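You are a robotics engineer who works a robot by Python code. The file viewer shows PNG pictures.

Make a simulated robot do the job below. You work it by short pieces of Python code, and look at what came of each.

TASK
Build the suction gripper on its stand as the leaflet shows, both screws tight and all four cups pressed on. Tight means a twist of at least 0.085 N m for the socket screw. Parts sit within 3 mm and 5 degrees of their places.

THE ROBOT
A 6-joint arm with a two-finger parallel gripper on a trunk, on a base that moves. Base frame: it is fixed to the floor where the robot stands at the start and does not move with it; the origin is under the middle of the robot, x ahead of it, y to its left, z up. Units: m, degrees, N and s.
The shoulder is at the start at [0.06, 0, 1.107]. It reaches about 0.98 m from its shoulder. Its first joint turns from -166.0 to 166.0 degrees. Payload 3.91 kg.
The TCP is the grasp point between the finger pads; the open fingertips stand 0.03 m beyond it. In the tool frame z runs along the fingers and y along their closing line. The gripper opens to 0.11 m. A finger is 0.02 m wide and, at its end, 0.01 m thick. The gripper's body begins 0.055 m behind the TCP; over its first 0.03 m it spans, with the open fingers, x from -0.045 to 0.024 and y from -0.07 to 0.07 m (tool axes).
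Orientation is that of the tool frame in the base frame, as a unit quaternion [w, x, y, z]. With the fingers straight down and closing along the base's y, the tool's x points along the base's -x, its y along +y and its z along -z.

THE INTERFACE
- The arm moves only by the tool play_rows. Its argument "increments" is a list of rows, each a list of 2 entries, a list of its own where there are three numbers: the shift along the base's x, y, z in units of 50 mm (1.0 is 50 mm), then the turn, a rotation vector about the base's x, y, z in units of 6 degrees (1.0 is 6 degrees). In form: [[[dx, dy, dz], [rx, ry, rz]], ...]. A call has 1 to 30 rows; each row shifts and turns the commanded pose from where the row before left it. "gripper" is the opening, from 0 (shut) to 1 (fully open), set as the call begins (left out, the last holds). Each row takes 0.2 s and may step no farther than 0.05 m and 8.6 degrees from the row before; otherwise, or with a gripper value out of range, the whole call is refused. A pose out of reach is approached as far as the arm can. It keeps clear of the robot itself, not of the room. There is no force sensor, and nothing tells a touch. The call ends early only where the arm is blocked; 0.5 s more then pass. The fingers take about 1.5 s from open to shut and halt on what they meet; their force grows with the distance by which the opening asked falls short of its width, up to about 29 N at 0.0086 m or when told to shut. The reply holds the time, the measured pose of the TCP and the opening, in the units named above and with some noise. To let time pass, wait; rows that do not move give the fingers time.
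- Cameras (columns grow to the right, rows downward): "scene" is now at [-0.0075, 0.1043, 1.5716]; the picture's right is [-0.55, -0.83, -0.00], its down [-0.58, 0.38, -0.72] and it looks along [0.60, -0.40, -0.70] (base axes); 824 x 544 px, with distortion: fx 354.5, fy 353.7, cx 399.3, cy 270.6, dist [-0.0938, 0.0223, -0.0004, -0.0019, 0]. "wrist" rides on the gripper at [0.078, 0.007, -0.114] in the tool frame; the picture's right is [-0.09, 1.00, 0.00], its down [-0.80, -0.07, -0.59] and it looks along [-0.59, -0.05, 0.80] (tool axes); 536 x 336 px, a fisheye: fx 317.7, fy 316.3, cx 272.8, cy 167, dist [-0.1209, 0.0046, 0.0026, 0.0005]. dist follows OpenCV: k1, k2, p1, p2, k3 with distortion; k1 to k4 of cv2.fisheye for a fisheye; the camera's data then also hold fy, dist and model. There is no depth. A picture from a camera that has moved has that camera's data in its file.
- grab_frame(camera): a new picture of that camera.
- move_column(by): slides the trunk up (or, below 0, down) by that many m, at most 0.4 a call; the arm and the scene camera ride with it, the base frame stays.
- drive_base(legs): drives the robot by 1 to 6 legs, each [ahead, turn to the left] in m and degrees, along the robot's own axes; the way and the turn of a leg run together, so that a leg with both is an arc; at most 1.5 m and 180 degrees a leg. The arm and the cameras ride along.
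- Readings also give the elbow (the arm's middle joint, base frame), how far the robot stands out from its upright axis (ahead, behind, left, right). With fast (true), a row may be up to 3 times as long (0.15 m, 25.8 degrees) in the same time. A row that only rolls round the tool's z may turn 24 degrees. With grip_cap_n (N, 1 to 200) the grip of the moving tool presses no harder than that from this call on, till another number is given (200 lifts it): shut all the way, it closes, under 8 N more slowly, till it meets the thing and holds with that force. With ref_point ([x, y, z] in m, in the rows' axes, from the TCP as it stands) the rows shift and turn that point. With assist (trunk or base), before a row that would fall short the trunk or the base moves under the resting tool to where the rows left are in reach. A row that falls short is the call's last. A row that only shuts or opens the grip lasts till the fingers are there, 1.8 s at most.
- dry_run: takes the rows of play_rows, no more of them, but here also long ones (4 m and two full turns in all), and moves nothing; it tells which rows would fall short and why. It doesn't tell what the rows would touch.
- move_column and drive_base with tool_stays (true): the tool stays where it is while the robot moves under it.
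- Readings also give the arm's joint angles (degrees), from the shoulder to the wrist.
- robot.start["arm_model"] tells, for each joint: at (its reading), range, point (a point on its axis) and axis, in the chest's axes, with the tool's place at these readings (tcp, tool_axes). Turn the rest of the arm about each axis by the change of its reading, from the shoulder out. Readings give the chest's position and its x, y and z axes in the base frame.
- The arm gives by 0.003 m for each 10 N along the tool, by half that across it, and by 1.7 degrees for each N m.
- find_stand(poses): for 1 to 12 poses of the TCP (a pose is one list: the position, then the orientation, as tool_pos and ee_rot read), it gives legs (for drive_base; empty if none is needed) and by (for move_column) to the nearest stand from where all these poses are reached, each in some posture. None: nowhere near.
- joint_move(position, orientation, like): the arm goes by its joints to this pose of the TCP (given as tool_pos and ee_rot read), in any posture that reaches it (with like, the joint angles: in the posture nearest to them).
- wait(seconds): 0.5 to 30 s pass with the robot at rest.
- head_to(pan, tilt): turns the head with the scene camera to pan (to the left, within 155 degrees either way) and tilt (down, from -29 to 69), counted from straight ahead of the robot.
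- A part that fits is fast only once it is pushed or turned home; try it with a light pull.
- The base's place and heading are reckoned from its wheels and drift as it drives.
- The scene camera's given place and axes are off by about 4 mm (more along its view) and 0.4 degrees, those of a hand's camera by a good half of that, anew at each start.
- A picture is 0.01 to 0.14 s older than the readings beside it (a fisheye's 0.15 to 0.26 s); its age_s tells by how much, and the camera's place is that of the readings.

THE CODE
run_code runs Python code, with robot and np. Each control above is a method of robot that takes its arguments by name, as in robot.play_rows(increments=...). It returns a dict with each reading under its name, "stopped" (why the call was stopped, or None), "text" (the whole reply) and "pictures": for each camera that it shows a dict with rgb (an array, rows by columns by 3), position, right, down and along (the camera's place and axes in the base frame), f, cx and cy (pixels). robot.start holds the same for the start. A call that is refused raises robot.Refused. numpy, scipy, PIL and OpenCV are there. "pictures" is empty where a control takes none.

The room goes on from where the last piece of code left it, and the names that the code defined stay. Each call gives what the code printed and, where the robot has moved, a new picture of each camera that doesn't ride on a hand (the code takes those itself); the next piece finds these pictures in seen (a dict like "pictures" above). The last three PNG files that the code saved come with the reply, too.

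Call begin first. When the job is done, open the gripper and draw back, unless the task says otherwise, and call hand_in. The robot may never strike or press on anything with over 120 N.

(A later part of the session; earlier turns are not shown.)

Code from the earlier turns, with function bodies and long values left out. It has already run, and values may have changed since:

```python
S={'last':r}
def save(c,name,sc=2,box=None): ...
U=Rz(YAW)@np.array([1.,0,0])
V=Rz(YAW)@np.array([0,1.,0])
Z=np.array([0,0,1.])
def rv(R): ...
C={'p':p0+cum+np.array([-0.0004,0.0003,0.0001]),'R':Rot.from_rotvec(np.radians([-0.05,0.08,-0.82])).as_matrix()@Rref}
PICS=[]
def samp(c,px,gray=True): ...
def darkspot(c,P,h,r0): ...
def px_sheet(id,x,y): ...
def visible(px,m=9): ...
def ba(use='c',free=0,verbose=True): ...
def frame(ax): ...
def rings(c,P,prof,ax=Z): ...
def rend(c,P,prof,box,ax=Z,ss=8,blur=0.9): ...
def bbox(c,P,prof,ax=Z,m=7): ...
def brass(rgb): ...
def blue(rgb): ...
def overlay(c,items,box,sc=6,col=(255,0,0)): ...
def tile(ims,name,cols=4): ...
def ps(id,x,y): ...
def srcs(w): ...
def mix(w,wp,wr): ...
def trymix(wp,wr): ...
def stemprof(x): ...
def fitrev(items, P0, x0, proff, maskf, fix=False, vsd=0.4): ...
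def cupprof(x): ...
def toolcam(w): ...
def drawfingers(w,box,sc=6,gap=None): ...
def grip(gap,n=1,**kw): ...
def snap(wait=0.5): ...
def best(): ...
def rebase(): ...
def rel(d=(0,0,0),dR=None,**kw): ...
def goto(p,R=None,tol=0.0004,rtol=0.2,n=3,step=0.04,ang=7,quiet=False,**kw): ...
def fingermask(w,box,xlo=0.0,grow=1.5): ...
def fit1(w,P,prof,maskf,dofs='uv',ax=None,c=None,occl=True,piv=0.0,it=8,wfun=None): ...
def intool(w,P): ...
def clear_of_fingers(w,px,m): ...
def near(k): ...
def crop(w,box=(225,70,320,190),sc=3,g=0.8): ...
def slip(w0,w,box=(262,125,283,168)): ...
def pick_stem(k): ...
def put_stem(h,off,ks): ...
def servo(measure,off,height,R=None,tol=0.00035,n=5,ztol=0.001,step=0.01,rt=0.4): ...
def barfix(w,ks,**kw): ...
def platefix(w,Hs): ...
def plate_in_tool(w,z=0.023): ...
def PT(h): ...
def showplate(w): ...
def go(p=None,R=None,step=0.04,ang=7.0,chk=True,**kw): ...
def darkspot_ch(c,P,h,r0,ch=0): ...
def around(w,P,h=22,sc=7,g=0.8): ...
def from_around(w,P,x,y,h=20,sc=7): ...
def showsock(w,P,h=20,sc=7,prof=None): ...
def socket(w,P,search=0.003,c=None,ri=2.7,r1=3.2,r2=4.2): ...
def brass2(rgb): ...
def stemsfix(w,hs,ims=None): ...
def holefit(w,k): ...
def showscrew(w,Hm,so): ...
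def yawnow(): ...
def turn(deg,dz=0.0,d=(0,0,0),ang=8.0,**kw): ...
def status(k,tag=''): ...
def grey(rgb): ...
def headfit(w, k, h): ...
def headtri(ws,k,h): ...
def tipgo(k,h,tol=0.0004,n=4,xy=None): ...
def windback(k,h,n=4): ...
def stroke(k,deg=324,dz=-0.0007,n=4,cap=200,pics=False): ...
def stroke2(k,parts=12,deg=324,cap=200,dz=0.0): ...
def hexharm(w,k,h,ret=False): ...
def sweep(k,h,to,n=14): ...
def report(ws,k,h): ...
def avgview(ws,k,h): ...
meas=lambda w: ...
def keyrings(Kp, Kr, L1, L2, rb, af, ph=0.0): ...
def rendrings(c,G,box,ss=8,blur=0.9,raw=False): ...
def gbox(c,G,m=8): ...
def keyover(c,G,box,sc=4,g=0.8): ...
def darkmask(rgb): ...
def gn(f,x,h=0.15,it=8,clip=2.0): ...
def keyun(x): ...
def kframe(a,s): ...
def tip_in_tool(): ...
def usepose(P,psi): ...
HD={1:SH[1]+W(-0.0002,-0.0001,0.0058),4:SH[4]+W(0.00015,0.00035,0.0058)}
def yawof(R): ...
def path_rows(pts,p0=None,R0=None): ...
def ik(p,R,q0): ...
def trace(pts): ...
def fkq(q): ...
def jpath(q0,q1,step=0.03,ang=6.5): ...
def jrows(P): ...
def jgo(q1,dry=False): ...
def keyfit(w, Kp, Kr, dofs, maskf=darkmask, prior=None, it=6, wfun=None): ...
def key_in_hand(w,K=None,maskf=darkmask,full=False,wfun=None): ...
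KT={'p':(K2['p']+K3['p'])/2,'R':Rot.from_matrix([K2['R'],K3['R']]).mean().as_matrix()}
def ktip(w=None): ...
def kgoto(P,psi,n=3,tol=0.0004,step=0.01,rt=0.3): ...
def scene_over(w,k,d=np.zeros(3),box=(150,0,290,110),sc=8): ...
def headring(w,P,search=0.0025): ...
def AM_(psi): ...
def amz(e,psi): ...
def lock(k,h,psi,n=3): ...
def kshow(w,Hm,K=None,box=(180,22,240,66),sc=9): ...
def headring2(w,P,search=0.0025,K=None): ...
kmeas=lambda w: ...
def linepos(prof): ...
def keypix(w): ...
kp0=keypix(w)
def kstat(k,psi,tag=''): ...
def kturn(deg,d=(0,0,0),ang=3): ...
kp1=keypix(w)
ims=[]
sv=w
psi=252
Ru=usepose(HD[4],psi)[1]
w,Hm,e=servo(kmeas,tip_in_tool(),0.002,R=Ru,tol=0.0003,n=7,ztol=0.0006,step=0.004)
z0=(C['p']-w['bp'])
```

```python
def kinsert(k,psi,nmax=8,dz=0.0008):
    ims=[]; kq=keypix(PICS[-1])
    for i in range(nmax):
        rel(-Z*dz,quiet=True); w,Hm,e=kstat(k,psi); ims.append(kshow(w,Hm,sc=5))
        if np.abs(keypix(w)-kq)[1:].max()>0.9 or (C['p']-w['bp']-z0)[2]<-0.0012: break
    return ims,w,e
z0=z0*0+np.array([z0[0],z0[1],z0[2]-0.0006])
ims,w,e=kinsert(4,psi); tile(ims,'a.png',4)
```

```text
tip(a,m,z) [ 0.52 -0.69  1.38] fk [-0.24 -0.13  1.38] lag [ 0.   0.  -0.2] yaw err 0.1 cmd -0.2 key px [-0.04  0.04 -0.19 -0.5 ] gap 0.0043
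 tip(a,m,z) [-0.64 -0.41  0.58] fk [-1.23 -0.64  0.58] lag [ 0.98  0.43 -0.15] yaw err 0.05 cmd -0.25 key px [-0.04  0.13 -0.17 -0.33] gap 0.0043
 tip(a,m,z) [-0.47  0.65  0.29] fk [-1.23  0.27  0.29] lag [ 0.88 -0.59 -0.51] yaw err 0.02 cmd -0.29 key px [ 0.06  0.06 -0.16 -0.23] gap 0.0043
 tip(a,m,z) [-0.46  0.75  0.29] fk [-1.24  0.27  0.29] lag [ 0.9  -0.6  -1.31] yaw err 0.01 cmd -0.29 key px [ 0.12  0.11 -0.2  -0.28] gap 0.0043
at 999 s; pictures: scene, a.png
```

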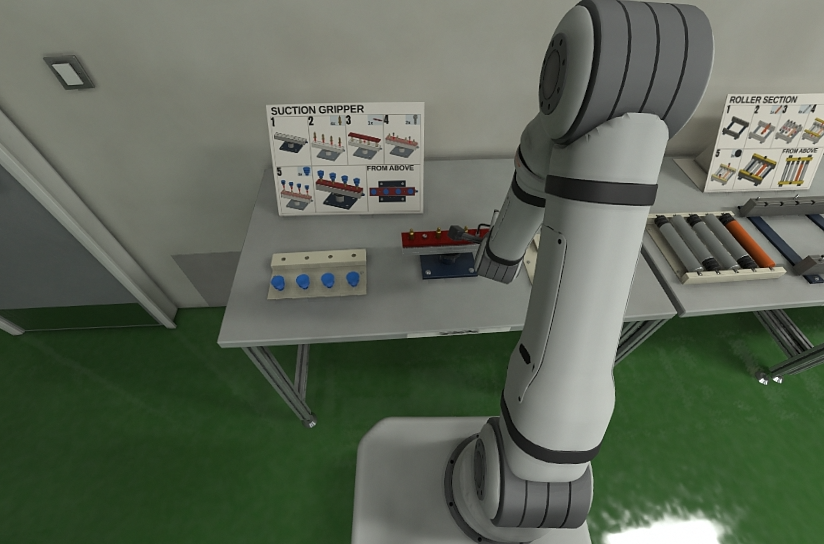

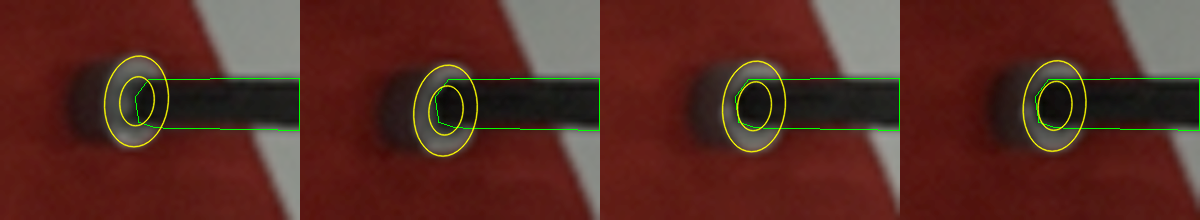

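```python
def kseek(k,psi,n=6,tgt=(-0.2,-0.6),press=0.0009):
    ims=[]
    w=PICS[-1]; e=ktip(w)-headring2(w,HD[k])
    for i in range(n):
        a,m=AM_(psi); t=amz(e,psi); lag=(C['p']-w['bp']-z0)[2]
        d=-(a*(t[0]-tgt[0])+m*(t[1]-tgt[1]))/1000*0.5+Z*np.clip(-press-lag,-0.0008,0.0008)
        rel(d,quiet=True); w,Hm,e=kstat(k,psi); ims.append(kshow(w,Hm,sc=5))
        if e[2]<-0.0024: break
    return ims,w,e
ims,w,e=kseek(4,psi); tile(ims,'a.png',4)
```

```text
tip(a,m,z) [-0.47  0.71  0.24] fk [-1.23  0.33  0.24] lag [ 1.02 -1.3  -0.88] yaw err 0.03 cmd -0.28 key px [ 0.14  0.16 -0.21 -0.24] gap 0.0043
 tip(a,m,z) [ 0.17 -0.27 -0.16] fk [-0.58 -0.66 -0.16] lag [ 0.6  -0.86 -0.64] yaw err 0.09 cmd -0.21 key px [ 0.06 -0.08 -0.12 -0.18] gap 0.0043
 tip(a,m,z) [-0.29 -1.42 -0.43] fk [-0.76 -1.89 -0.43] lag [ 0.59  0.22 -0.64] yaw err 0.11 cmd -0.2 key px [-0.04  0.01 -0.09 -0.16] gap 0.0043
 tip(a,m,z) [ 0.19 -0.83 -0.81] fk [-0.26 -0.58 -0.81] lag [ 0.16 -0.71 -0.53] yaw err 0.08 cmd -0.23 key px [-0.   -0.18 -0.09 -0.19] gap 0.0043
 tip(a,m,z) [ 0.16 -0.92 -0.81] fk [-0.26 -0.58 -0.81] lag [-0.04 -0.6  -0.9 ] yaw err 0.08 cmd -0.23 key px [-0.02 -0.16 -0.08 -0.17] gap 0.0043
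 tip(a,m,z) [-0.12 -1.84 -1.27] fk [-1.05 -0.49 -1.27] lag [ 0.63 -0.61 -0.45] yaw err -0.04 cmd -0.34 key px [ 0.   -0.1  -0.08 -0.2 ] gap 0.0043
at 1005 s; pictures: scene, a.png
```

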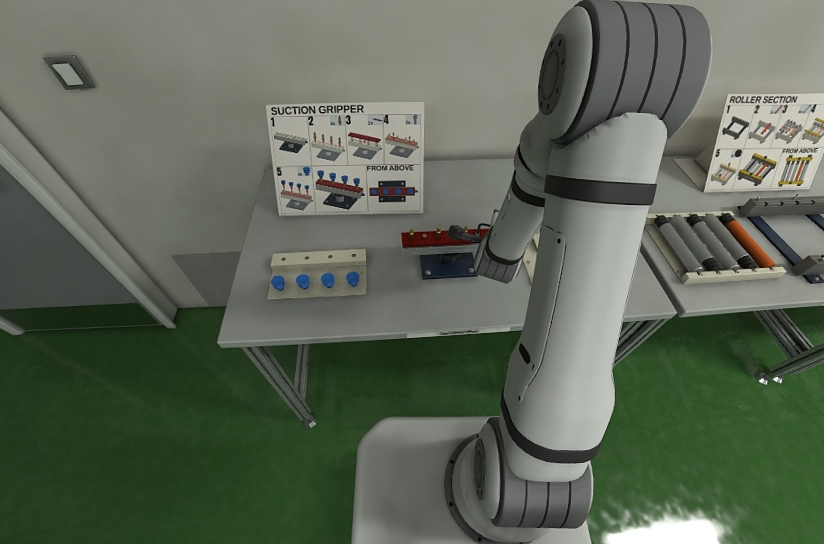

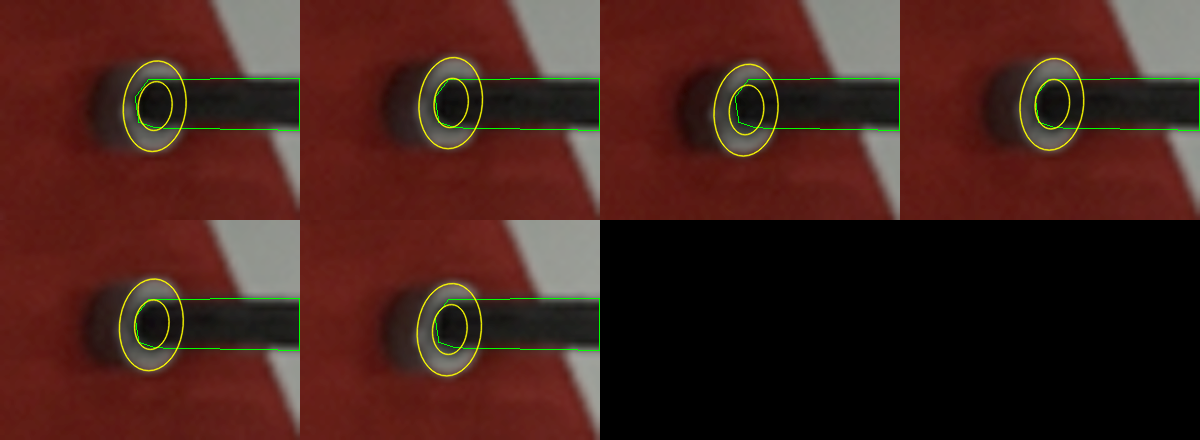

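```python
ims,w,e=kseek(4,psi,n=4,press=0.0016); tile(ims,'a.png',4)
```

```text
tip(a,m,z) [-0.14 -1.19 -1.24] fk [-0.78 -0.24 -1.24] lag [ 0.28 -0.52 -1.1 ] yaw err -0.16 cmd -0.46 key px [ 0.22  0.07 -0.23 -0.3 ] gap 0.0043
 tip(a,m,z) [-0.15 -0.96 -1.11] fk [-0.88 -0.62 -1.11] lag [ 0.28  0.   -1.58] yaw err -0.19 cmd -0.49 key px [ 0.3   0.22 -0.28 -0.38] gap 0.0043
 tip(a,m,z) [-0.13 -0.97 -1.13] fk [-0.86 -0.63 -1.13] lag [ 0.24  0.19 -1.59] yaw err -0.19 cmd -0.49 key px [ 0.3   0.22 -0.28 -0.4 ] gap 0.0043
 tip(a,m,z) [-0.11 -0.89 -1.13] fk [-0.87 -0.64 -1.13] lag [ 0.22  0.39 -1.6 ] yaw err -0.19 cmd -0.49 key px [ 0.33  0.26 -0.28 -0.42] gap 0.0043
at 1008 s; pictures: scene, a.png
```

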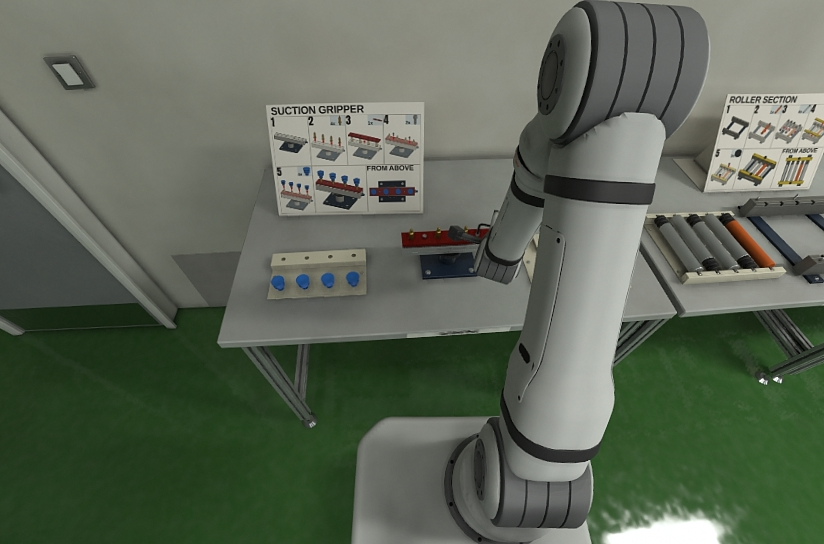

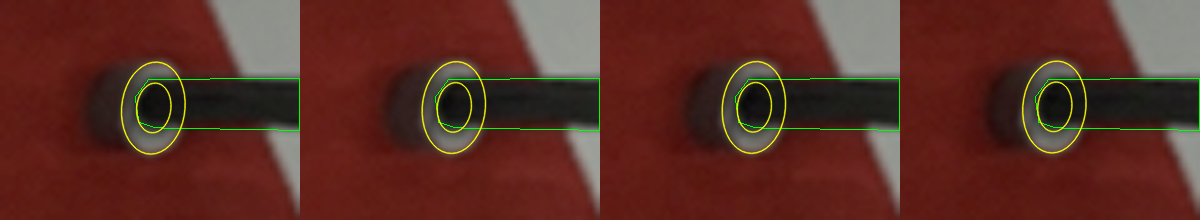

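```python
ims=[]
for dpsi in (2,2):
    kturn(dpsi); psi+=dpsi; w,Hm,e=kstat(4,psi,str(psi)); ims.append(kshow(w,Hm,sc=6))
    if e[2]<-0.0022: break
tile(ims,'a.png',3); save(w,'b.png',4,(170,0,350,160))
```

```text
254 tip(a,m,z) [-0.13 -1.07 -1.11] fk [-1.09 -0.79 -1.11] lag [ 1.38 -0.64 -1.96] yaw err -1.55 cmd -1.86 key px [ 0.29  0.15 -0.28 -0.39] gap 0.0043
Traceback (most recent call last):
  File "code85", line 4, in <module>
    kturn(dpsi); psi+=dpsi; w,Hm,e=kstat(4,psi,str(psi)); ims.append(kshow(w,Hm,sc=6))
    ~~~~~^^^^^^
  File "code77", line 3, in kturn
    o=C['R']@tip_in_tool(); dR=Rz(deg); rel(np.array(d)-(dR@o-o),dR,ang=ang,step=0.003,quiet=True)
                                        ~~~^^^^^^^^^^^^^^^^^^^^^^^^^^^^^^^^^^^^^^^^^^^^^^^^^^^^^^^
  File "code24", line 11, in rel
    return go(C['p']+np.array(d),C['R'] if dR is None else dR@C['R'],**kw)
  File "code42", line 11, in go
    if chk and (np.linalg.norm(pos()-C['p'])>0.012 or np.linalg.norm(rv(rot()@C['R'].T))>3): raise RuntimeError('off course\n'+r['text'])
                                                                                             ^^^^^^^^^^^^^^^^^^^^^^^^^^^^^^^^^^^^^^^^^^^^
RuntimeError: off course
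time_s: 1009.3
tool_pos: [0.5243, -0.4352, 0.9958]
ee_rot: [0.452, 0.765, 0.398, 0.229]
finger_gap: 0.0043
joint angles: [2.9, 26.2, 0.0, 141.4, -163.4, 48.8, -94.7]
elbow: [0.271, -0.2914, 1.4474]
joints allow a turn about the tool's z of: [260.0, -70.0]
trunk travel left (down, up): [-0.532, 0.078]
robot x, y, heading: [0.0192, -0.1955, -18.3]
stands out: [0.59, 0.26, 0.263, 0.263]
chest position: [0.0185, -0.1952, 1.106]
chest axes: [[0.9498, -0.3128, 0.0005], [0.3128, 0.9498, 0.0007], [-0.0007, -0.0005, 1.0]]
head pan, tilt: [0.0, 51.9]
at 1009 s; pictures: scene
```

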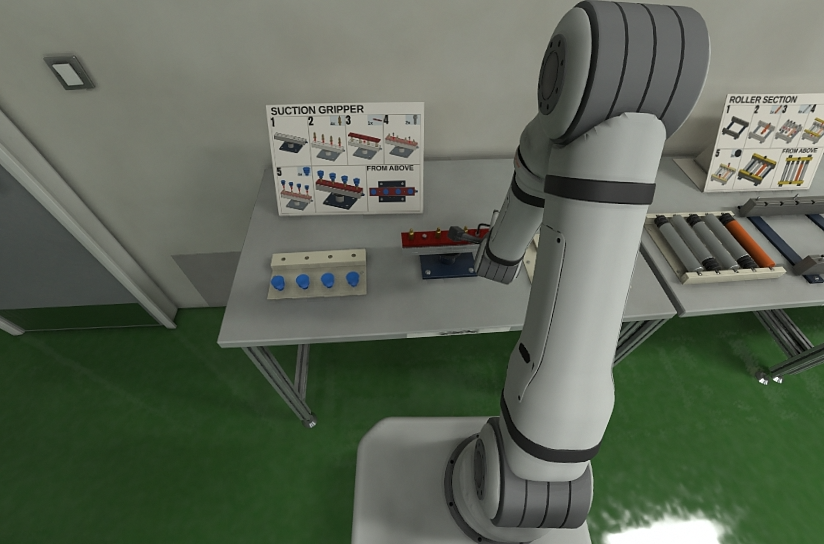

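```python
def psinow():
    a=(best()[1]@KT['R'])[:,0]; return np.degrees(np.arctan2(a@V,a@U))%360
rebase(); print(psinow())
rel(Z*0.004,quiet=True); rebase(); print(amz(ktip()-HD[4],252),psinow())
kturn(250-psinow()); psi=250; Ru=usepose(HD[4],psi)[1]
w,Hm,e=servo(lambda w:headring2(w,HD[4])+AM_(psi)[1]*-0.0005,tip_in_tool(),0.0015,R=Ru,tol=0.0004,n=4,ztol=0.0008,step=0.004)
z0=C['p']-w['bp']
ims,w,e=kseek(4,psi,n=7,press=0.0015)
ims=ims[-1:]
while e[2]>-0.0022 and psi>232:
    kturn(-3); psi-=3; w,Hm,e=kstat(4,psi,str(psi)); ims.append(kshow(w,Hm,sc=5))
tile(ims,'a.png',4)
```

```text
252.4263750091925
[-4.62 -0.35  0.53] 253.25546931183953
  servo 0 err [ 0.49  2.81 -0.65] rot [-0.43  0.27 -0.08]
  servo 1 err [ 1.09  0.49 -1.34] rot [-0.39  0.38 -0.04]
  servo 2 err [-0.11  0.85 -0.11] rot [-0.44 -0.13 -0.05]
  servo 3 err [ 0.26 -0.19  0.58] rot [ 0.12 -0.07 -0.06]
 tip(a,m,z) [-1.18 -0.6   1.01] fk [-1.17 -0.28  1.01] lag [0.57 0.05 0.28] yaw err -0.11 cmd -0.15 key px [-0.05  0.15 -0.13 -0.39] gap 0.0043
 tip(a,m,z) [-0.19 -0.56  0.2 ] fk [-0.71 -1.11  0.2 ] lag [0.6  0.82 0.32] yaw err -0.1 cmd -0.14 key px [-0.05 -0.06 -0.11 -0.26] gap 0.0043
 tip(a,m,z) [ 0.36 -0.54 -0.66] fk [-0.38  0.05 -0.66] lag [ 0.27 -0.32  0.36] yaw err -0.08 cmd -0.13 key px [-0.02  0.13 -0.11 -0.24] gap 0.0043
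 tip(a,m,z) [ 0.36 -0.67 -0.97] fk [-0.15 -0.91 -0.97] lag [-0.29  0.4   0.02] yaw err -0.18 cmd -0.23 key px [ 0.13  0.17 -0.16 -0.22] gap 0.0043
 tip(a,m,z) [ 0.32 -0.54 -0.98] fk [-0.13 -0.91 -0.98] lag [-0.59  0.41 -0.76] yaw err -0.2 cmd -0.24 key px [ 0.18  0.26 -0.18 -0.25] gap 0.0043
 tip(a,m,z) [ 0.37 -0.79 -1.18] fk [-0.24 -1.   -1.18] lag [-0.7   0.33 -1.27] yaw err -0.29 cmd -0.33 key px [ 0.23  0.21 -0.22 -0.22] gap 0.0043
 tip(a,m,z) [ 0.37 -0.79 -1.18] fk [-0.24 -1.   -1.18] lag [-0.98  0.42 -1.5 ] yaw err -0.29 cmd -0.33 key px [ 0.23  0.25 -0.21 -0.25] gap 0.0043
247 tip(a,m,z) [ 0.13 -0.23 -0.81] fk [-1.08 -1.02 -0.81] lag [ 0.09  0.65 -2.17] yaw err -0.36 cmd -0.41 key px [ 0.28  0.19 -0.28 -0.43] gap 0.0043
244 tip(a,m,z) [ 0.21 -0.6  -1.18] fk [-0.72 -0.7  -1.18] lag [-0.35  0.26 -1.64] yaw err -0.15 cmd -0.2 key px [ 0.25  0.24 -0.31 -0.74] gap 0.0043
241 tip(a,m,z) [ 0.52 -0.44 -1.76] fk [-0.41 -0.04 -1.76] lag [-0.57 -0.5  -1.06] yaw err -0.43 cmd -0.47 key px [ 0.47  0.43 -0.64 -1.25] gap 0.0043
238 tip(a,m,z) [ 0.3   0.06 -1.26] fk [-0.42  0.04 -1.26] lag [-0.66 -0.43 -1.49] yaw err -0.22 cmd -0.26 key px [ 0.51  0.45 -0.69 -0.98] gap 0.0043
235 tip(a,m,z) [ 0.44 -1.04 -1.73] fk [-0.59 -0.08 -1.73] lag [-0.45 -0.4  -0.97] yaw err -0.44 cmd -0.49 key px [ 0.6   0.42 -0.62 -1.11] gap 0.0043
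232 tip(a,m,z) [ 0.29 -0.68 -1.33] fk [-0.51 -0.56 -1.33] lag [-0.6   0.19 -1.31] yaw err -0.23 cmd -0.27 key px [ 0.54  0.38 -0.46 -1.06] gap 0.0043
at 1027 s; pictures: scene, a.png
```

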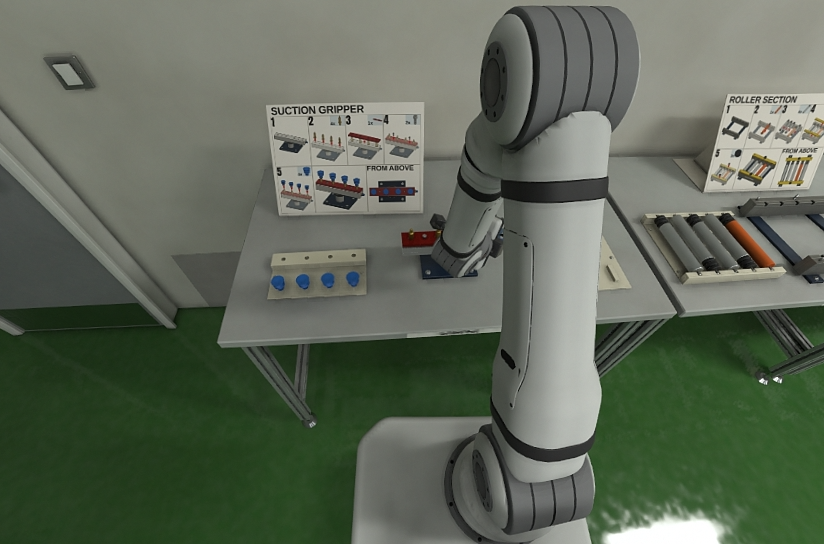

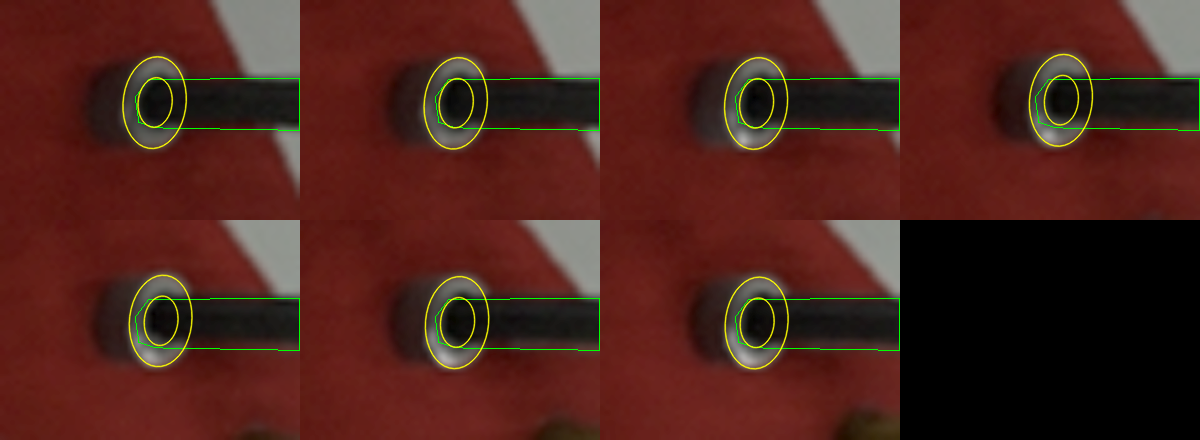

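```python
rel(Z*0.0003,quiet=True); ims=[]
while ktip()[2]-HD[4][2]>-0.0023 and psi>192:
    kturn(-3); psi-=3; w,Hm,e=kstat(4,psi,str(psi)); ims.append(kshow(w,Hm,sc=5))
tile(ims,'a.png',5)
```

```text
229 tip(a,m,z) [ 0.25 -0.98 -1.55] fk [-0.   -0.36 -1.55] lag [-1.02  0.35 -1.01] yaw err -0.29 cmd -0.34 key px [ 0.14  0.24 -0.42 -0.72] gap 0.0043
226 tip(a,m,z) [-0.01 -0.25 -0.84] fk [-0.64 -0.61 -0.84] lag [-0.36  0.43 -1.6 ] yaw err -0.36 cmd -0.41 key px [ 0.06  0.19 -0.42 -0.62] gap 0.0043
223 tip(a,m,z) [ 0.35 -0.96 -1.67] fk [-0.75 -0.07 -1.67] lag [-0.19  0.22 -0.94] yaw err -0.1 cmd -0.14 key px [-0.26  0.3  -0.69 -0.83] gap 0.0043
220 tip(a,m,z) [ 0.43 -0.76 -1.7 ] fk [ 0.2  -0.17 -1.7 ] lag [-0.98  0.16 -0.94] yaw err -0.24 cmd -0.29 key px [-2.11  0.34 -0.76 -0.74] gap 0.0043
217 tip(a,m,z) [ 0.41 -0.42 -1.61] fk [-0.53  0.   -1.61] lag [-0.31  0.12 -0.97] yaw err -0.3 cmd -0.34 key px [ 0.14  0.33 -1.01 -0.86] gap 0.0043
214 tip(a,m,z) [ 0.27 -0.12 -1.47] fk [-0.09 -0.12 -1.47] lag [-0.89  0.44 -1.  ] yaw err -0.22 cmd -0.27 key px [ 0.42  0.29 -0.92 -0.84] gap 0.0043
211 tip(a,m,z) [-0.06  0.57 -1.13] fk [-0.97  0.73 -1.13] lag [-0.   -0.55 -1.23] yaw err -0.18 cmd -0.22 key px [ 0.42  0.33 -1.18 -1.02] gap 0.0043
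208 tip(a,m,z) [ 0.1   0.38 -1.25] fk [-0.71  0.63 -1.25] lag [-0.22 -0.26 -1.18] yaw err -0.19 cmd -0.23 key px [ 0.37  0.28 -1.25 -1.02] gap 0.0043
205 tip(a,m,z) [ 0.29 -0.32 -1.38] fk [-0.33 -0.39 -1.38] lag [-0.41  0.64 -1.11] yaw err -0.27 cmd -0.32 key px [ 0.27  0.19 -1.08 -0.8 ] gap 0.0043
202 tip(a,m,z) [ 0.15 -0.14 -1.14] fk [-0.39 -0.14 -1.14] lag [-0.23  0.46 -1.45] yaw err -0.31 cmd -0.35 key px [ 0.18  0.08  0.34 -0.74] gap 0.0043
199 tip(a,m,z) [-0.35  1.16 -0.89] fk [-0.28  0.65 -0.89] lag [-0.35 -0.17 -1.7 ] yaw err -0.32 cmd -0.37 key px [ 0.14  0.06  1.09 -1.14] gap 0.0043
196 tip(a,m,z) [-0.16 -0.87 -2.5 ] fk [-0.45  0.51 -2.5 ] lag [-0.08  0.11 -0.19] yaw err -0.11 cmd -0.15 key px [-0.03  0.1   0.04 -0.95] gap 0.0043
at 1040 s; pictures: scene, a.png
```

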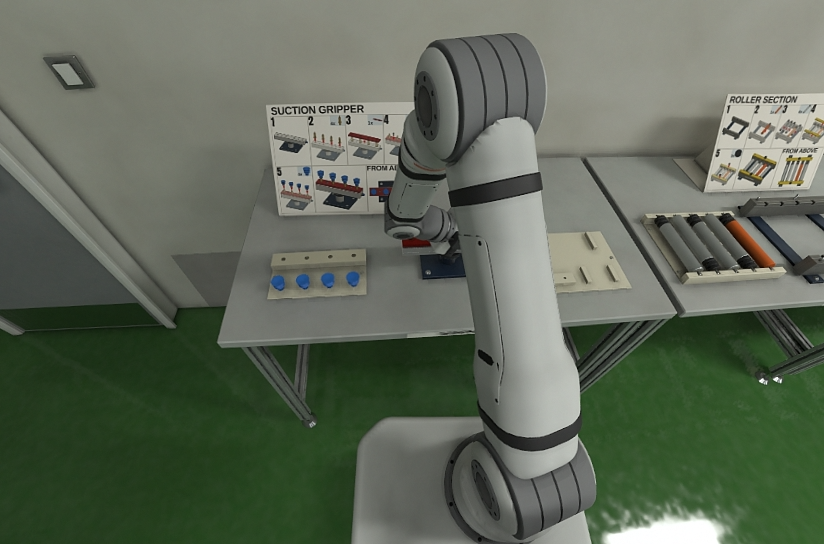

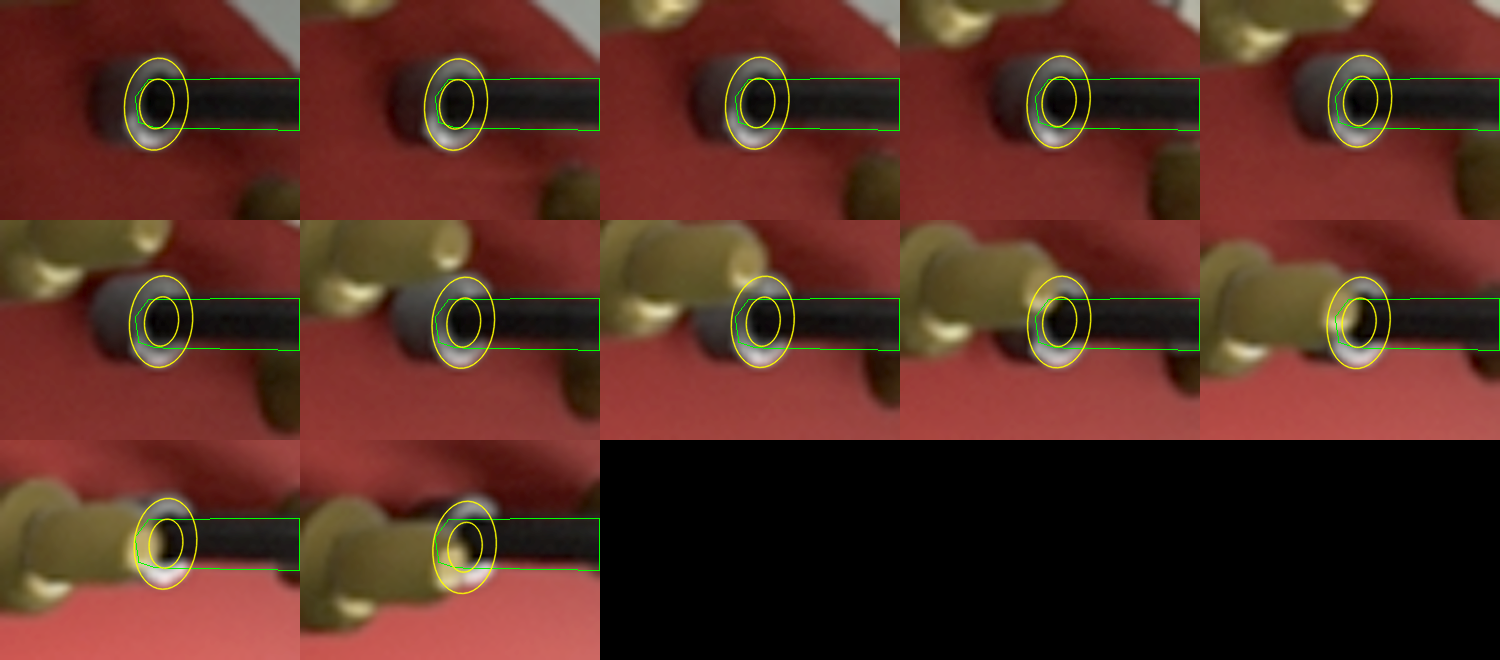

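```python
def kfloor(k,psi):
    for i in range(4):
        lag=(C['p']-best()[0]-z0)[2]
        if lag<-0.0008: break
        rel(-Z*0.0007,quiet=True); w,Hm,e=kstat(k,psi,'floor')
def ktighten(k,to,step=4.0):
    global psi
    ims=[]; w=snap(); kq=keypix(w); y0=rv(w['bR']@C['R'].T)[2]; l0=amz(C['p']-w['bp'],psi); log=[]; hit=False
    while psi>to+0.1:
        d=min(step,psi-to); kturn(-d); psi-=d; w,Hm,e=kstat(k,psi,str(round(psi)))
        ims.append(kshow(w,Hm,box=(180,22,290,110),sc=2.5 if False else 2)); y=rv(w['bR']@C['R'].T)[2]; log.append((y,amz(C['p']-w['bp']-z0,psi)[1]))
        if y-y0>0.55 or abs(keypix(w)-kq)[1]>0.7 or e[2]>-0.002 or log[-1][1]>1.6: hit=True; break
    print('mean yaw lag, m lag',np.round(np.mean(log,0),2),'hit',hit); return ims,hit
kfloor(4,psi); rel(Z*0.0004,quiet=True)
ims,hit=ktighten(4,183); tile(ims,'a.png',5); save(PICS[-1],'b.png',2)
```

```text
floor tip(a,m,z) [-0.25 -0.34 -3.5 ] fk [-0.5   0.53 -3.5 ] lag [-0.09  0.18  0.11] yaw err 0.01 cmd -0.04 key px [-0.1   0.08  0.31 -0.68] gap 0.0043
floor tip(a,m,z) [-0.25 -0.34 -3.47] fk [-0.5   0.53 -3.47] lag [-0.09  0.18 -0.62] yaw err 0.01 cmd -0.04 key px [-0.08  0.07  0.27 -0.66] gap 0.0043
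floor tip(a,m,z) [-0.26 -0.46 -3.7 ] fk [-0.99  0.27 -3.7 ] lag [ 0.16  0.32 -0.79] yaw err -0.03 cmd -0.08 key px [ 0.07  0.23  0.28 -0.73] gap 0.0043
floor tip(a,m,z) [-0.05 -0.23 -4.08] fk [-0.17  0.57 -4.08] lag [-0.58 -0.25 -1.05] yaw err -0.21 cmd -0.26 key px [ 0.23  0.39  0.31 -0.97] gap 0.0043
192 tip(a,m,z) [-0.21  0.08 -3.92] fk [-0.45  0.23 -3.92] lag [-0.25  0.28 -0.88] yaw err 0.02 cmd -0.02 key px [ 0.12  0.18 -0.03 -0.83] gap 0.0043
188 tip(a,m,z) [-0.18 -0.23 -3.65] fk [-0.41 -0.77 -3.65] lag [-0.12  1.11 -1.14] yaw err -0.28 cmd -0.32 key px [-0.5  -0.02  0.15 -0.17] gap 0.0043
184 tip(a,m,z) [ 0.09 -0.44 -3.99] fk [ 0.   -0.65 -3.99] lag [-0.4   1.46 -1.08] yaw err -0.03 cmd -0.08 key px [ 0.12  0.01  0.17 -0.19] gap 0.0043
183 tip(a,m,z) [-0.04 -0.21 -3.83] fk [ 0.08 -0.7  -3.83] lag [-0.58  1.23 -0.97] yaw err -0.12 cmd -0.17 key px [ 0.07  0.05  0.14 -0.22] gap 0.0043
mean yaw lag, m lag [-0.15  1.02] hit False
at 1049 s; pictures: scene, a.png, b.png
```

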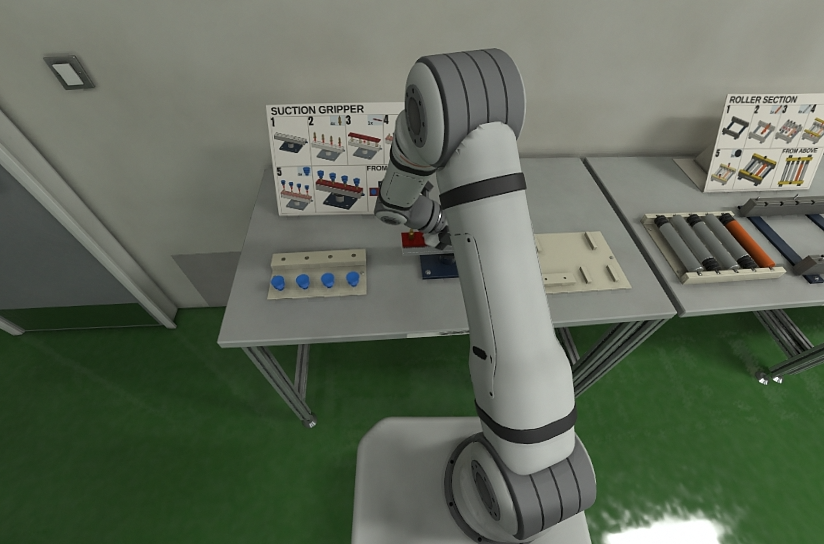

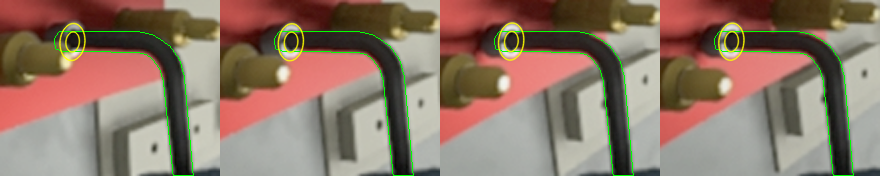

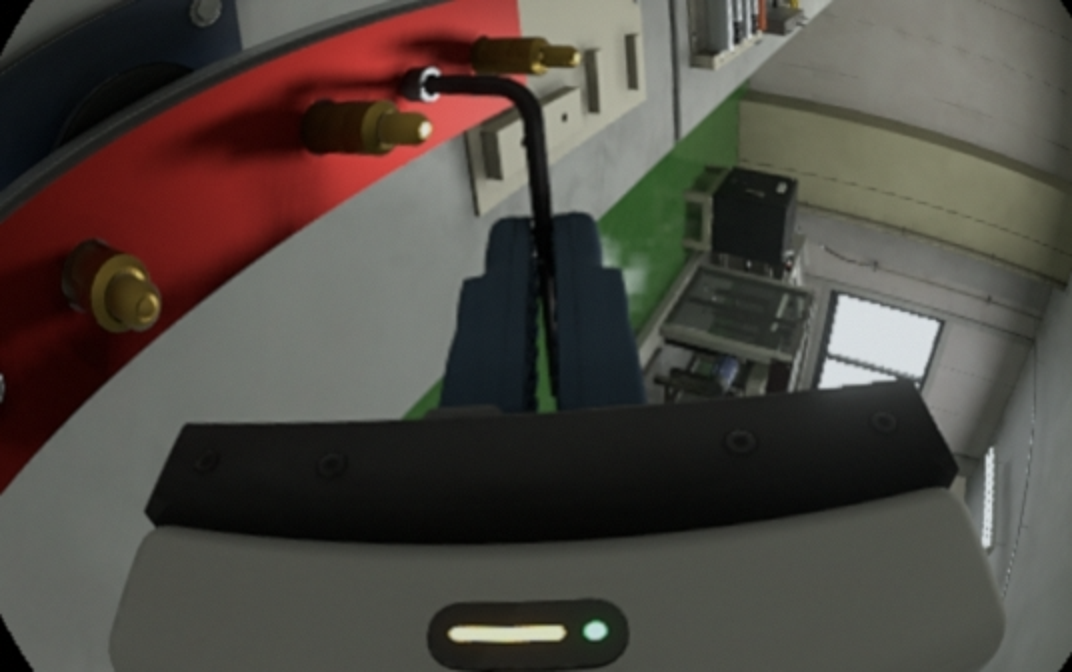

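```python
def kout(k):
    global psi
    kturn(4); psi+=4; kstat(k,psi,'unloaded')
    rel(Z*0.004,quiet=True); rel(Z*0.005,quiet=True); w,Hm,e=kstat(k,psi,'out'); assert ktip(w)[2]-HD[k][2]>0.002
    rel(Z*0.002,quiet=True)
def kenter(k,psi0,wig=(2,-4,-3,-3)):
    global psi,z0
    if abs(psi0-psi)>0.1: kturn(psi0-psi,ang=5)
    psi=psi0; Ru=usepose(HD[k],psi)[1]
    w,Hm,e=servo(lambda w:headring2(w,HD[k])+AM_(psi)[1]*-0.0004,tip_in_tool(),0.0015,R=Ru,tol=0.0004,n=5,ztol=0.0008,step=0.004)
    z0=C['p']-w['bp']
    ims,w,e=kseek(k,psi,n=7,press=0.0015,tgt=(0.0,-0.5))
    for d in wig:
        if e[2]<-0.0023: break
        kturn(d); psi+=d; w,Hm,e=kstat(k,psi,str(psi))
    return e[2]<-0.0023
kout(4); w=snap(); print('key px in air',keypix(w)-kp0)
ok=kenter(4,249); print(ok,psi)
if ok:
    kfloor(4,psi); rel(Z*0.0004,quiet=True); ims,hit=ktighten(4,183); tile(ims,'a.png',6)
```

```text
unloaded tip(a,m,z) [-0.09  0.98 -3.69] fk [-0.56  0.72 -3.69] lag [ 0.07 -0.54 -1.04] yaw err -0.45 cmd -0.49 key px [ 0.13  0.34 -0.12 -0.98] gap 0.0043
out tip(a,m,z) [-0.22  1.98  3.53] fk [-0.48  1.65  3.53] lag [ 0.12 -1.01  0.39] yaw err -0.22 cmd -0.27 key px [-0.2   0.01 -0.13 -0.87] gap 0.0043
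key px in air [-0.1037 -0.0104 -0.1368 -0.7541]
  servo 0 err [-0.18  0.17  4.63] rot [ 0.11  0.18 -0.11]
  servo 1 err [-0.19  0.02  0.44] rot [ 0.12  0.14 -0.16]
 tip(a,m,z) [-0.2  -0.78  1.47] fk [-0.75 -1.11  1.47] lag [ 0.21  0.65 -0.33] yaw err -0.16 cmd -0.2 key px [-0.02  0.05 -0.29 -0.89] gap 0.0043
 tip(a,m,z) [-0.18 -1.04  0.06] fk [-0.95 -1.07  0.06] lag [0.5  0.76 0.26] yaw err -0.14 cmd -0.18 key px [ 0.   -0.06 -0.3  -0.77] gap 0.0043
 tip(a,m,z) [-0.18 -1.04  0.05] fk [-0.95 -1.06  0.05] lag [ 0.59  1.03 -0.52] yaw err -0.14 cmd -0.18 key px [-0.03 -0.02 -0.29 -0.72] gap 0.0043
 tip(a,m,z) [ 0.29 -0.5  -1.42] fk [-0.22  0.13 -1.42] lag [-0.04  0.13  0.14] yaw err -0.15 cmd -0.2 key px [ 0.01 -0.13 -0.27 -0.66] gap 0.0043
 tip(a,m,z) [ 0.28 -0.1  -2.2 ] fk [-0.09 -0.49 -2.2 ] lag [-0.27  0.66  0.11] yaw err -0.17 cmd -0.22 key px [-0.    0.07 -0.2  -0.59] gap 0.0043
 tip(a,m,z) [ 0.5  -0.41 -2.68] fk [ 0.02 -0.01 -2.68] lag [-0.6  -0.1  -0.09] yaw err -0.25 cmd -0.3 key px [ 0.05  0.15 -0.25 -0.61] gap 0.0043
True 249
floor tip(a,m,z) [ 0.51 -0.21 -3.52] fk [-0.55 -0.44 -3.52] lag [ 0.01  0.46 -0.05] yaw err -0.19 cmd -0.23 key px [ 0.05  0.05 -0.27 -0.58] gap 0.0043
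floor tip(a,m,z) [ 0.46 -0.51 -3.93] fk [-0.71 -0.49 -3.93] lag [ 0.16  0.53 -0.35] yaw err -0.11 cmd -0.16 key px [ 0.03 -0.1  -0.24 -0.54] gap 0.0043
floor tip(a,m,z) [ 0.51 -0.59 -3.83] fk [-0.17 -0.97 -3.83] lag [-0.51  0.74 -0.88] yaw err -0.27 cmd -0.32 key px [ 0.17  0.   -0.21 -0.51] gap 0.0043
245 tip(a,m,z) [ 0.41 -0.43 -3.77] fk [-0.04 -0.22 -3.77] lag [-0.37 -0.08 -0.74] yaw err -0.37 cmd -0.42 key px [ 0.12 -0.05 -0.27 -0.65] gap 0.0043
241 tip(a,m,z) [ 0.36 -1.02 -3.73] fk [-0.06 -0.55 -3.73] lag [-0.4   0.22 -0.69] yaw err -0.15 cmd -0.19 key px [ 0.    0.14 -0.18 -0.46] gap 0.0043
237 tip(a,m,z) [ 0.37 -1.34 -3.54] fk [-0.57 -1.32 -3.54] lag [ 0.21  0.86 -0.86] yaw err -0.52 cmd -0.56 key px [ 0.1  -0.13 -0.03 -0.41] gap 0.0043
233 tip(a,m,z) [ 0.2  -0.97 -3.3 ] fk [-0.12 -1.23 -3.3 ] lag [-0.23  0.92 -1.16] yaw err -0.28 cmd -0.33 key px [-0.25 -0.06 -0.05 -0.39] gap 0.0043
229 tip(a,m,z) [ 0.22 -1.22 -3.53] fk [-0.78 -1.01 -3.53] lag [ 0.54  0.94 -1.12] yaw err -0.33 cmd -0.37 key px [-0.71 -0.1  -0.14 -0.34] gap 0.0043
225 tip(a,m,z) [ 0.34 -1.54 -3.74] fk [-0.09 -0.97 -3.74] lag [-0.21  0.88 -0.8 ] yaw err -0.07 cmd -0.12 key px [-1.09 -0.05 -0.12 -0.29] gap 0.0043
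221 tip(a,m,z) [ 0.35 -1.96 -3.89] fk [-0.31 -1.34 -3.89] lag [-0.13  1.34 -0.51] yaw err -0.01 cmd -0.05 key px [-3.64 -0.13 -0.06 -0.07] gap 0.0043
217 tip(a,m,z) [ 0.2  -1.25 -3.47] fk [ 0.02 -1.01 -3.47] lag [-0.46  1.37 -1.06] yaw err 0.06 cmd 0.02 key px [-3.32 -0.18 -0.25 -0.1 ] gap 0.0043
213 tip(a,m,z) [ 0.39 -2.08 -4.3 ] fk [ 0.4  -1.35 -4.3 ] lag [-0.76  1.52 -0.18] yaw err 0.0 cmd -0.04 key px [-0.01 -0.14 -0.58 -0.2 ] gap 0.0043
209 tip(a,m,z) [ 0.22 -1.83 -4.11] fk [-0.15 -1.58 -4.11] lag [ 0.02  1.53 -0.43] yaw err -0.27 cmd -0.32 key px [-0.03 -0.19 -0.65 -0.17] gap 0.0043
205 tip(a,m,z) [ 0.21 -2.03 -4.53] fk [ 0.18 -1.27 -4.53] lag [-0.34  1.3   0.01] yaw err -0.15 cmd -0.19 key px [-0.04 -0.16 -0.98 -0.18] gap 0.0043
201 tip(a,m,z) [ 0.19 -2.19 -4.32] fk [-0.06 -1.53 -4.32] lag [-0.27  1.47  0.06] yaw err -0.11 cmd -0.16 key px [-0.29 -0.23  1.37 -0.18] gap 0.0043
197 tip(a,m,z) [ 0.12 -2.19 -3.92] fk [-0.17 -1.23 -3.92] lag [ 0.13  1.37 -0.69] yaw err -0.16 cmd -0.2 key px [-0.42 -0.24  0.67 -0.21] gap 0.0043
193 tip(a,m,z) [-0.43 -3.61 -4.08] fk [ 0.1  -1.03 -4.08] lag [-0.09  1.32 -0.61] yaw err -0.08 cmd -0.13 key px [-0.37 -0.4   0.36 -0.3 ] gap 0.0043
189 tip(a,m,z) [ 0.37 -1.25 -4.29] fk [ 0.45 -1.74 -4.29] lag [-0.43  1.69 -0.2 ] yaw err -0.14 cmd -0.19 key px [-0.67 -0.09  0.48 -0.17] gap 0.0043
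mean yaw lag, m lag [-0.22  1.11] hit True
at 1087 s; pictures: scene, a.png
```

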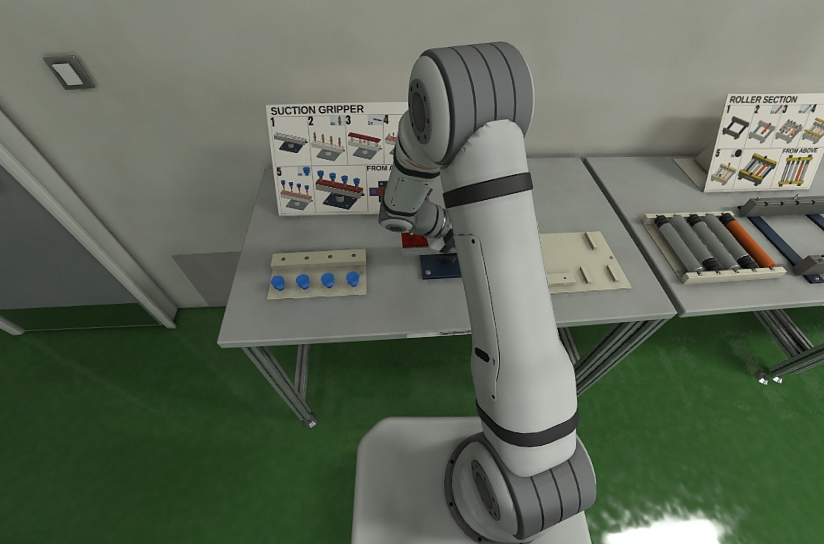

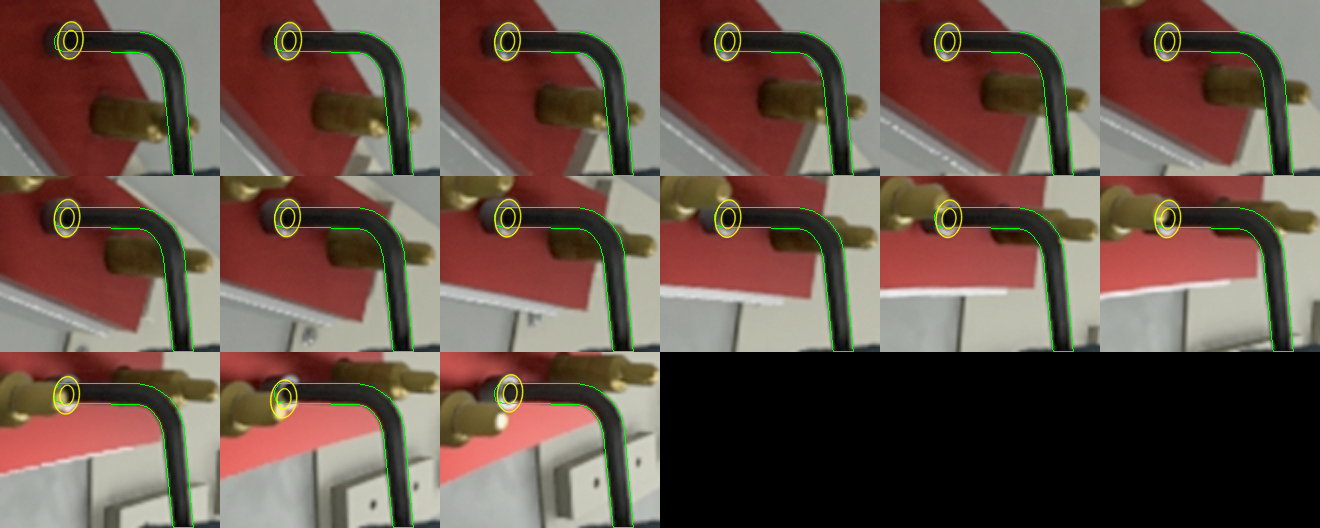

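```python
kturn(3); psi+=3; kstat(4,psi,'unloaded')
rel(Z*0.004,quiet=True); rel(Z*0.005,quiet=True); w,Hm,e=kstat(4,psi,'out'); assert ktip(w)[2]-HD[4][2]>0.002
rel(Z*0.045,step=0.012,quiet=True); rebase(); kturn(235-psi,ang=6); psi=235
w=snap(); print(keypix(w)-kp0); K6,imk=key_in_hand(w)
q=np.array(S['last']['joint angles'])
for ps_ in (255,250,246,220,186,183): print(ps_,np.round(ik(*usepose(HD[1],ps_),q)))
rel(HD[1]-HD[4],step=0.02,quiet=True); kturn(248-psi,ang=5); psi=248
kgoto(HD[1]+Z*0.025,psi,n=1); kgoto(HD[1]+Z*0.008,psi,n=2)
w=snap(); Hm=headring2(w,HD[1]); print(amz(Hm-HD[1],psi),keypix(w)-kp0)
tile([imk,kshow(w,Hm)],'a.png'); save(w,'b.png',2)
```

```text
unloaded tip(a,m,z) [ 0.32  0.23 -4.32] fk [ 0.08  0.38 -4.32] lag [-0.12 -0.58 -0.07] yaw err -0.54 cmd -0.59 key px [ 0.06  0.24 -0.21 -1.25] gap 0.0043
out tip(a,m,z) [-0.55  0.34  4.29] fk [-0.67 -0.09  4.29] lag [0.57 0.35 0.15] yaw err -0.02 cmd -0.06 key px [-0.22 -0.06 -0.06 -0.85] gap 0.0043
[-0.1078  0.0111 -0.4028 -1.1253]
in hand dx [ 0.35 -0.03 -1.32  1.06 -0.16  0.04] tip [ 45.9  -27.58  41.53]
255 [ -18.   26.    0.  141. -142.   49. -100.]
250 [ -20.   26.    0.  139. -133.   50. -102.]
246 [ -22.   27.    0.  138. -126.   51. -104.]
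220 [ -31.   32.    0.  126.  -86.   59. -116.]
186 [ -32.   42.    0.  103.  -53.   79. -122.]
183 [ -32.   43.    0.  101.  -51.   81. -122.]
tip err [-0.76  0.17  0.25] [-0.18  0.12 -0.08] tries 1
tip err [0.4  0.11 0.96] [-0.18  0.07 -0.1 ] tries 2
[-0.43 -0.26  0.  ] [-0.1064 -0.0336 -0.308  -0.9849]
at 1100 s; pictures: scene, a.png, b.png
```

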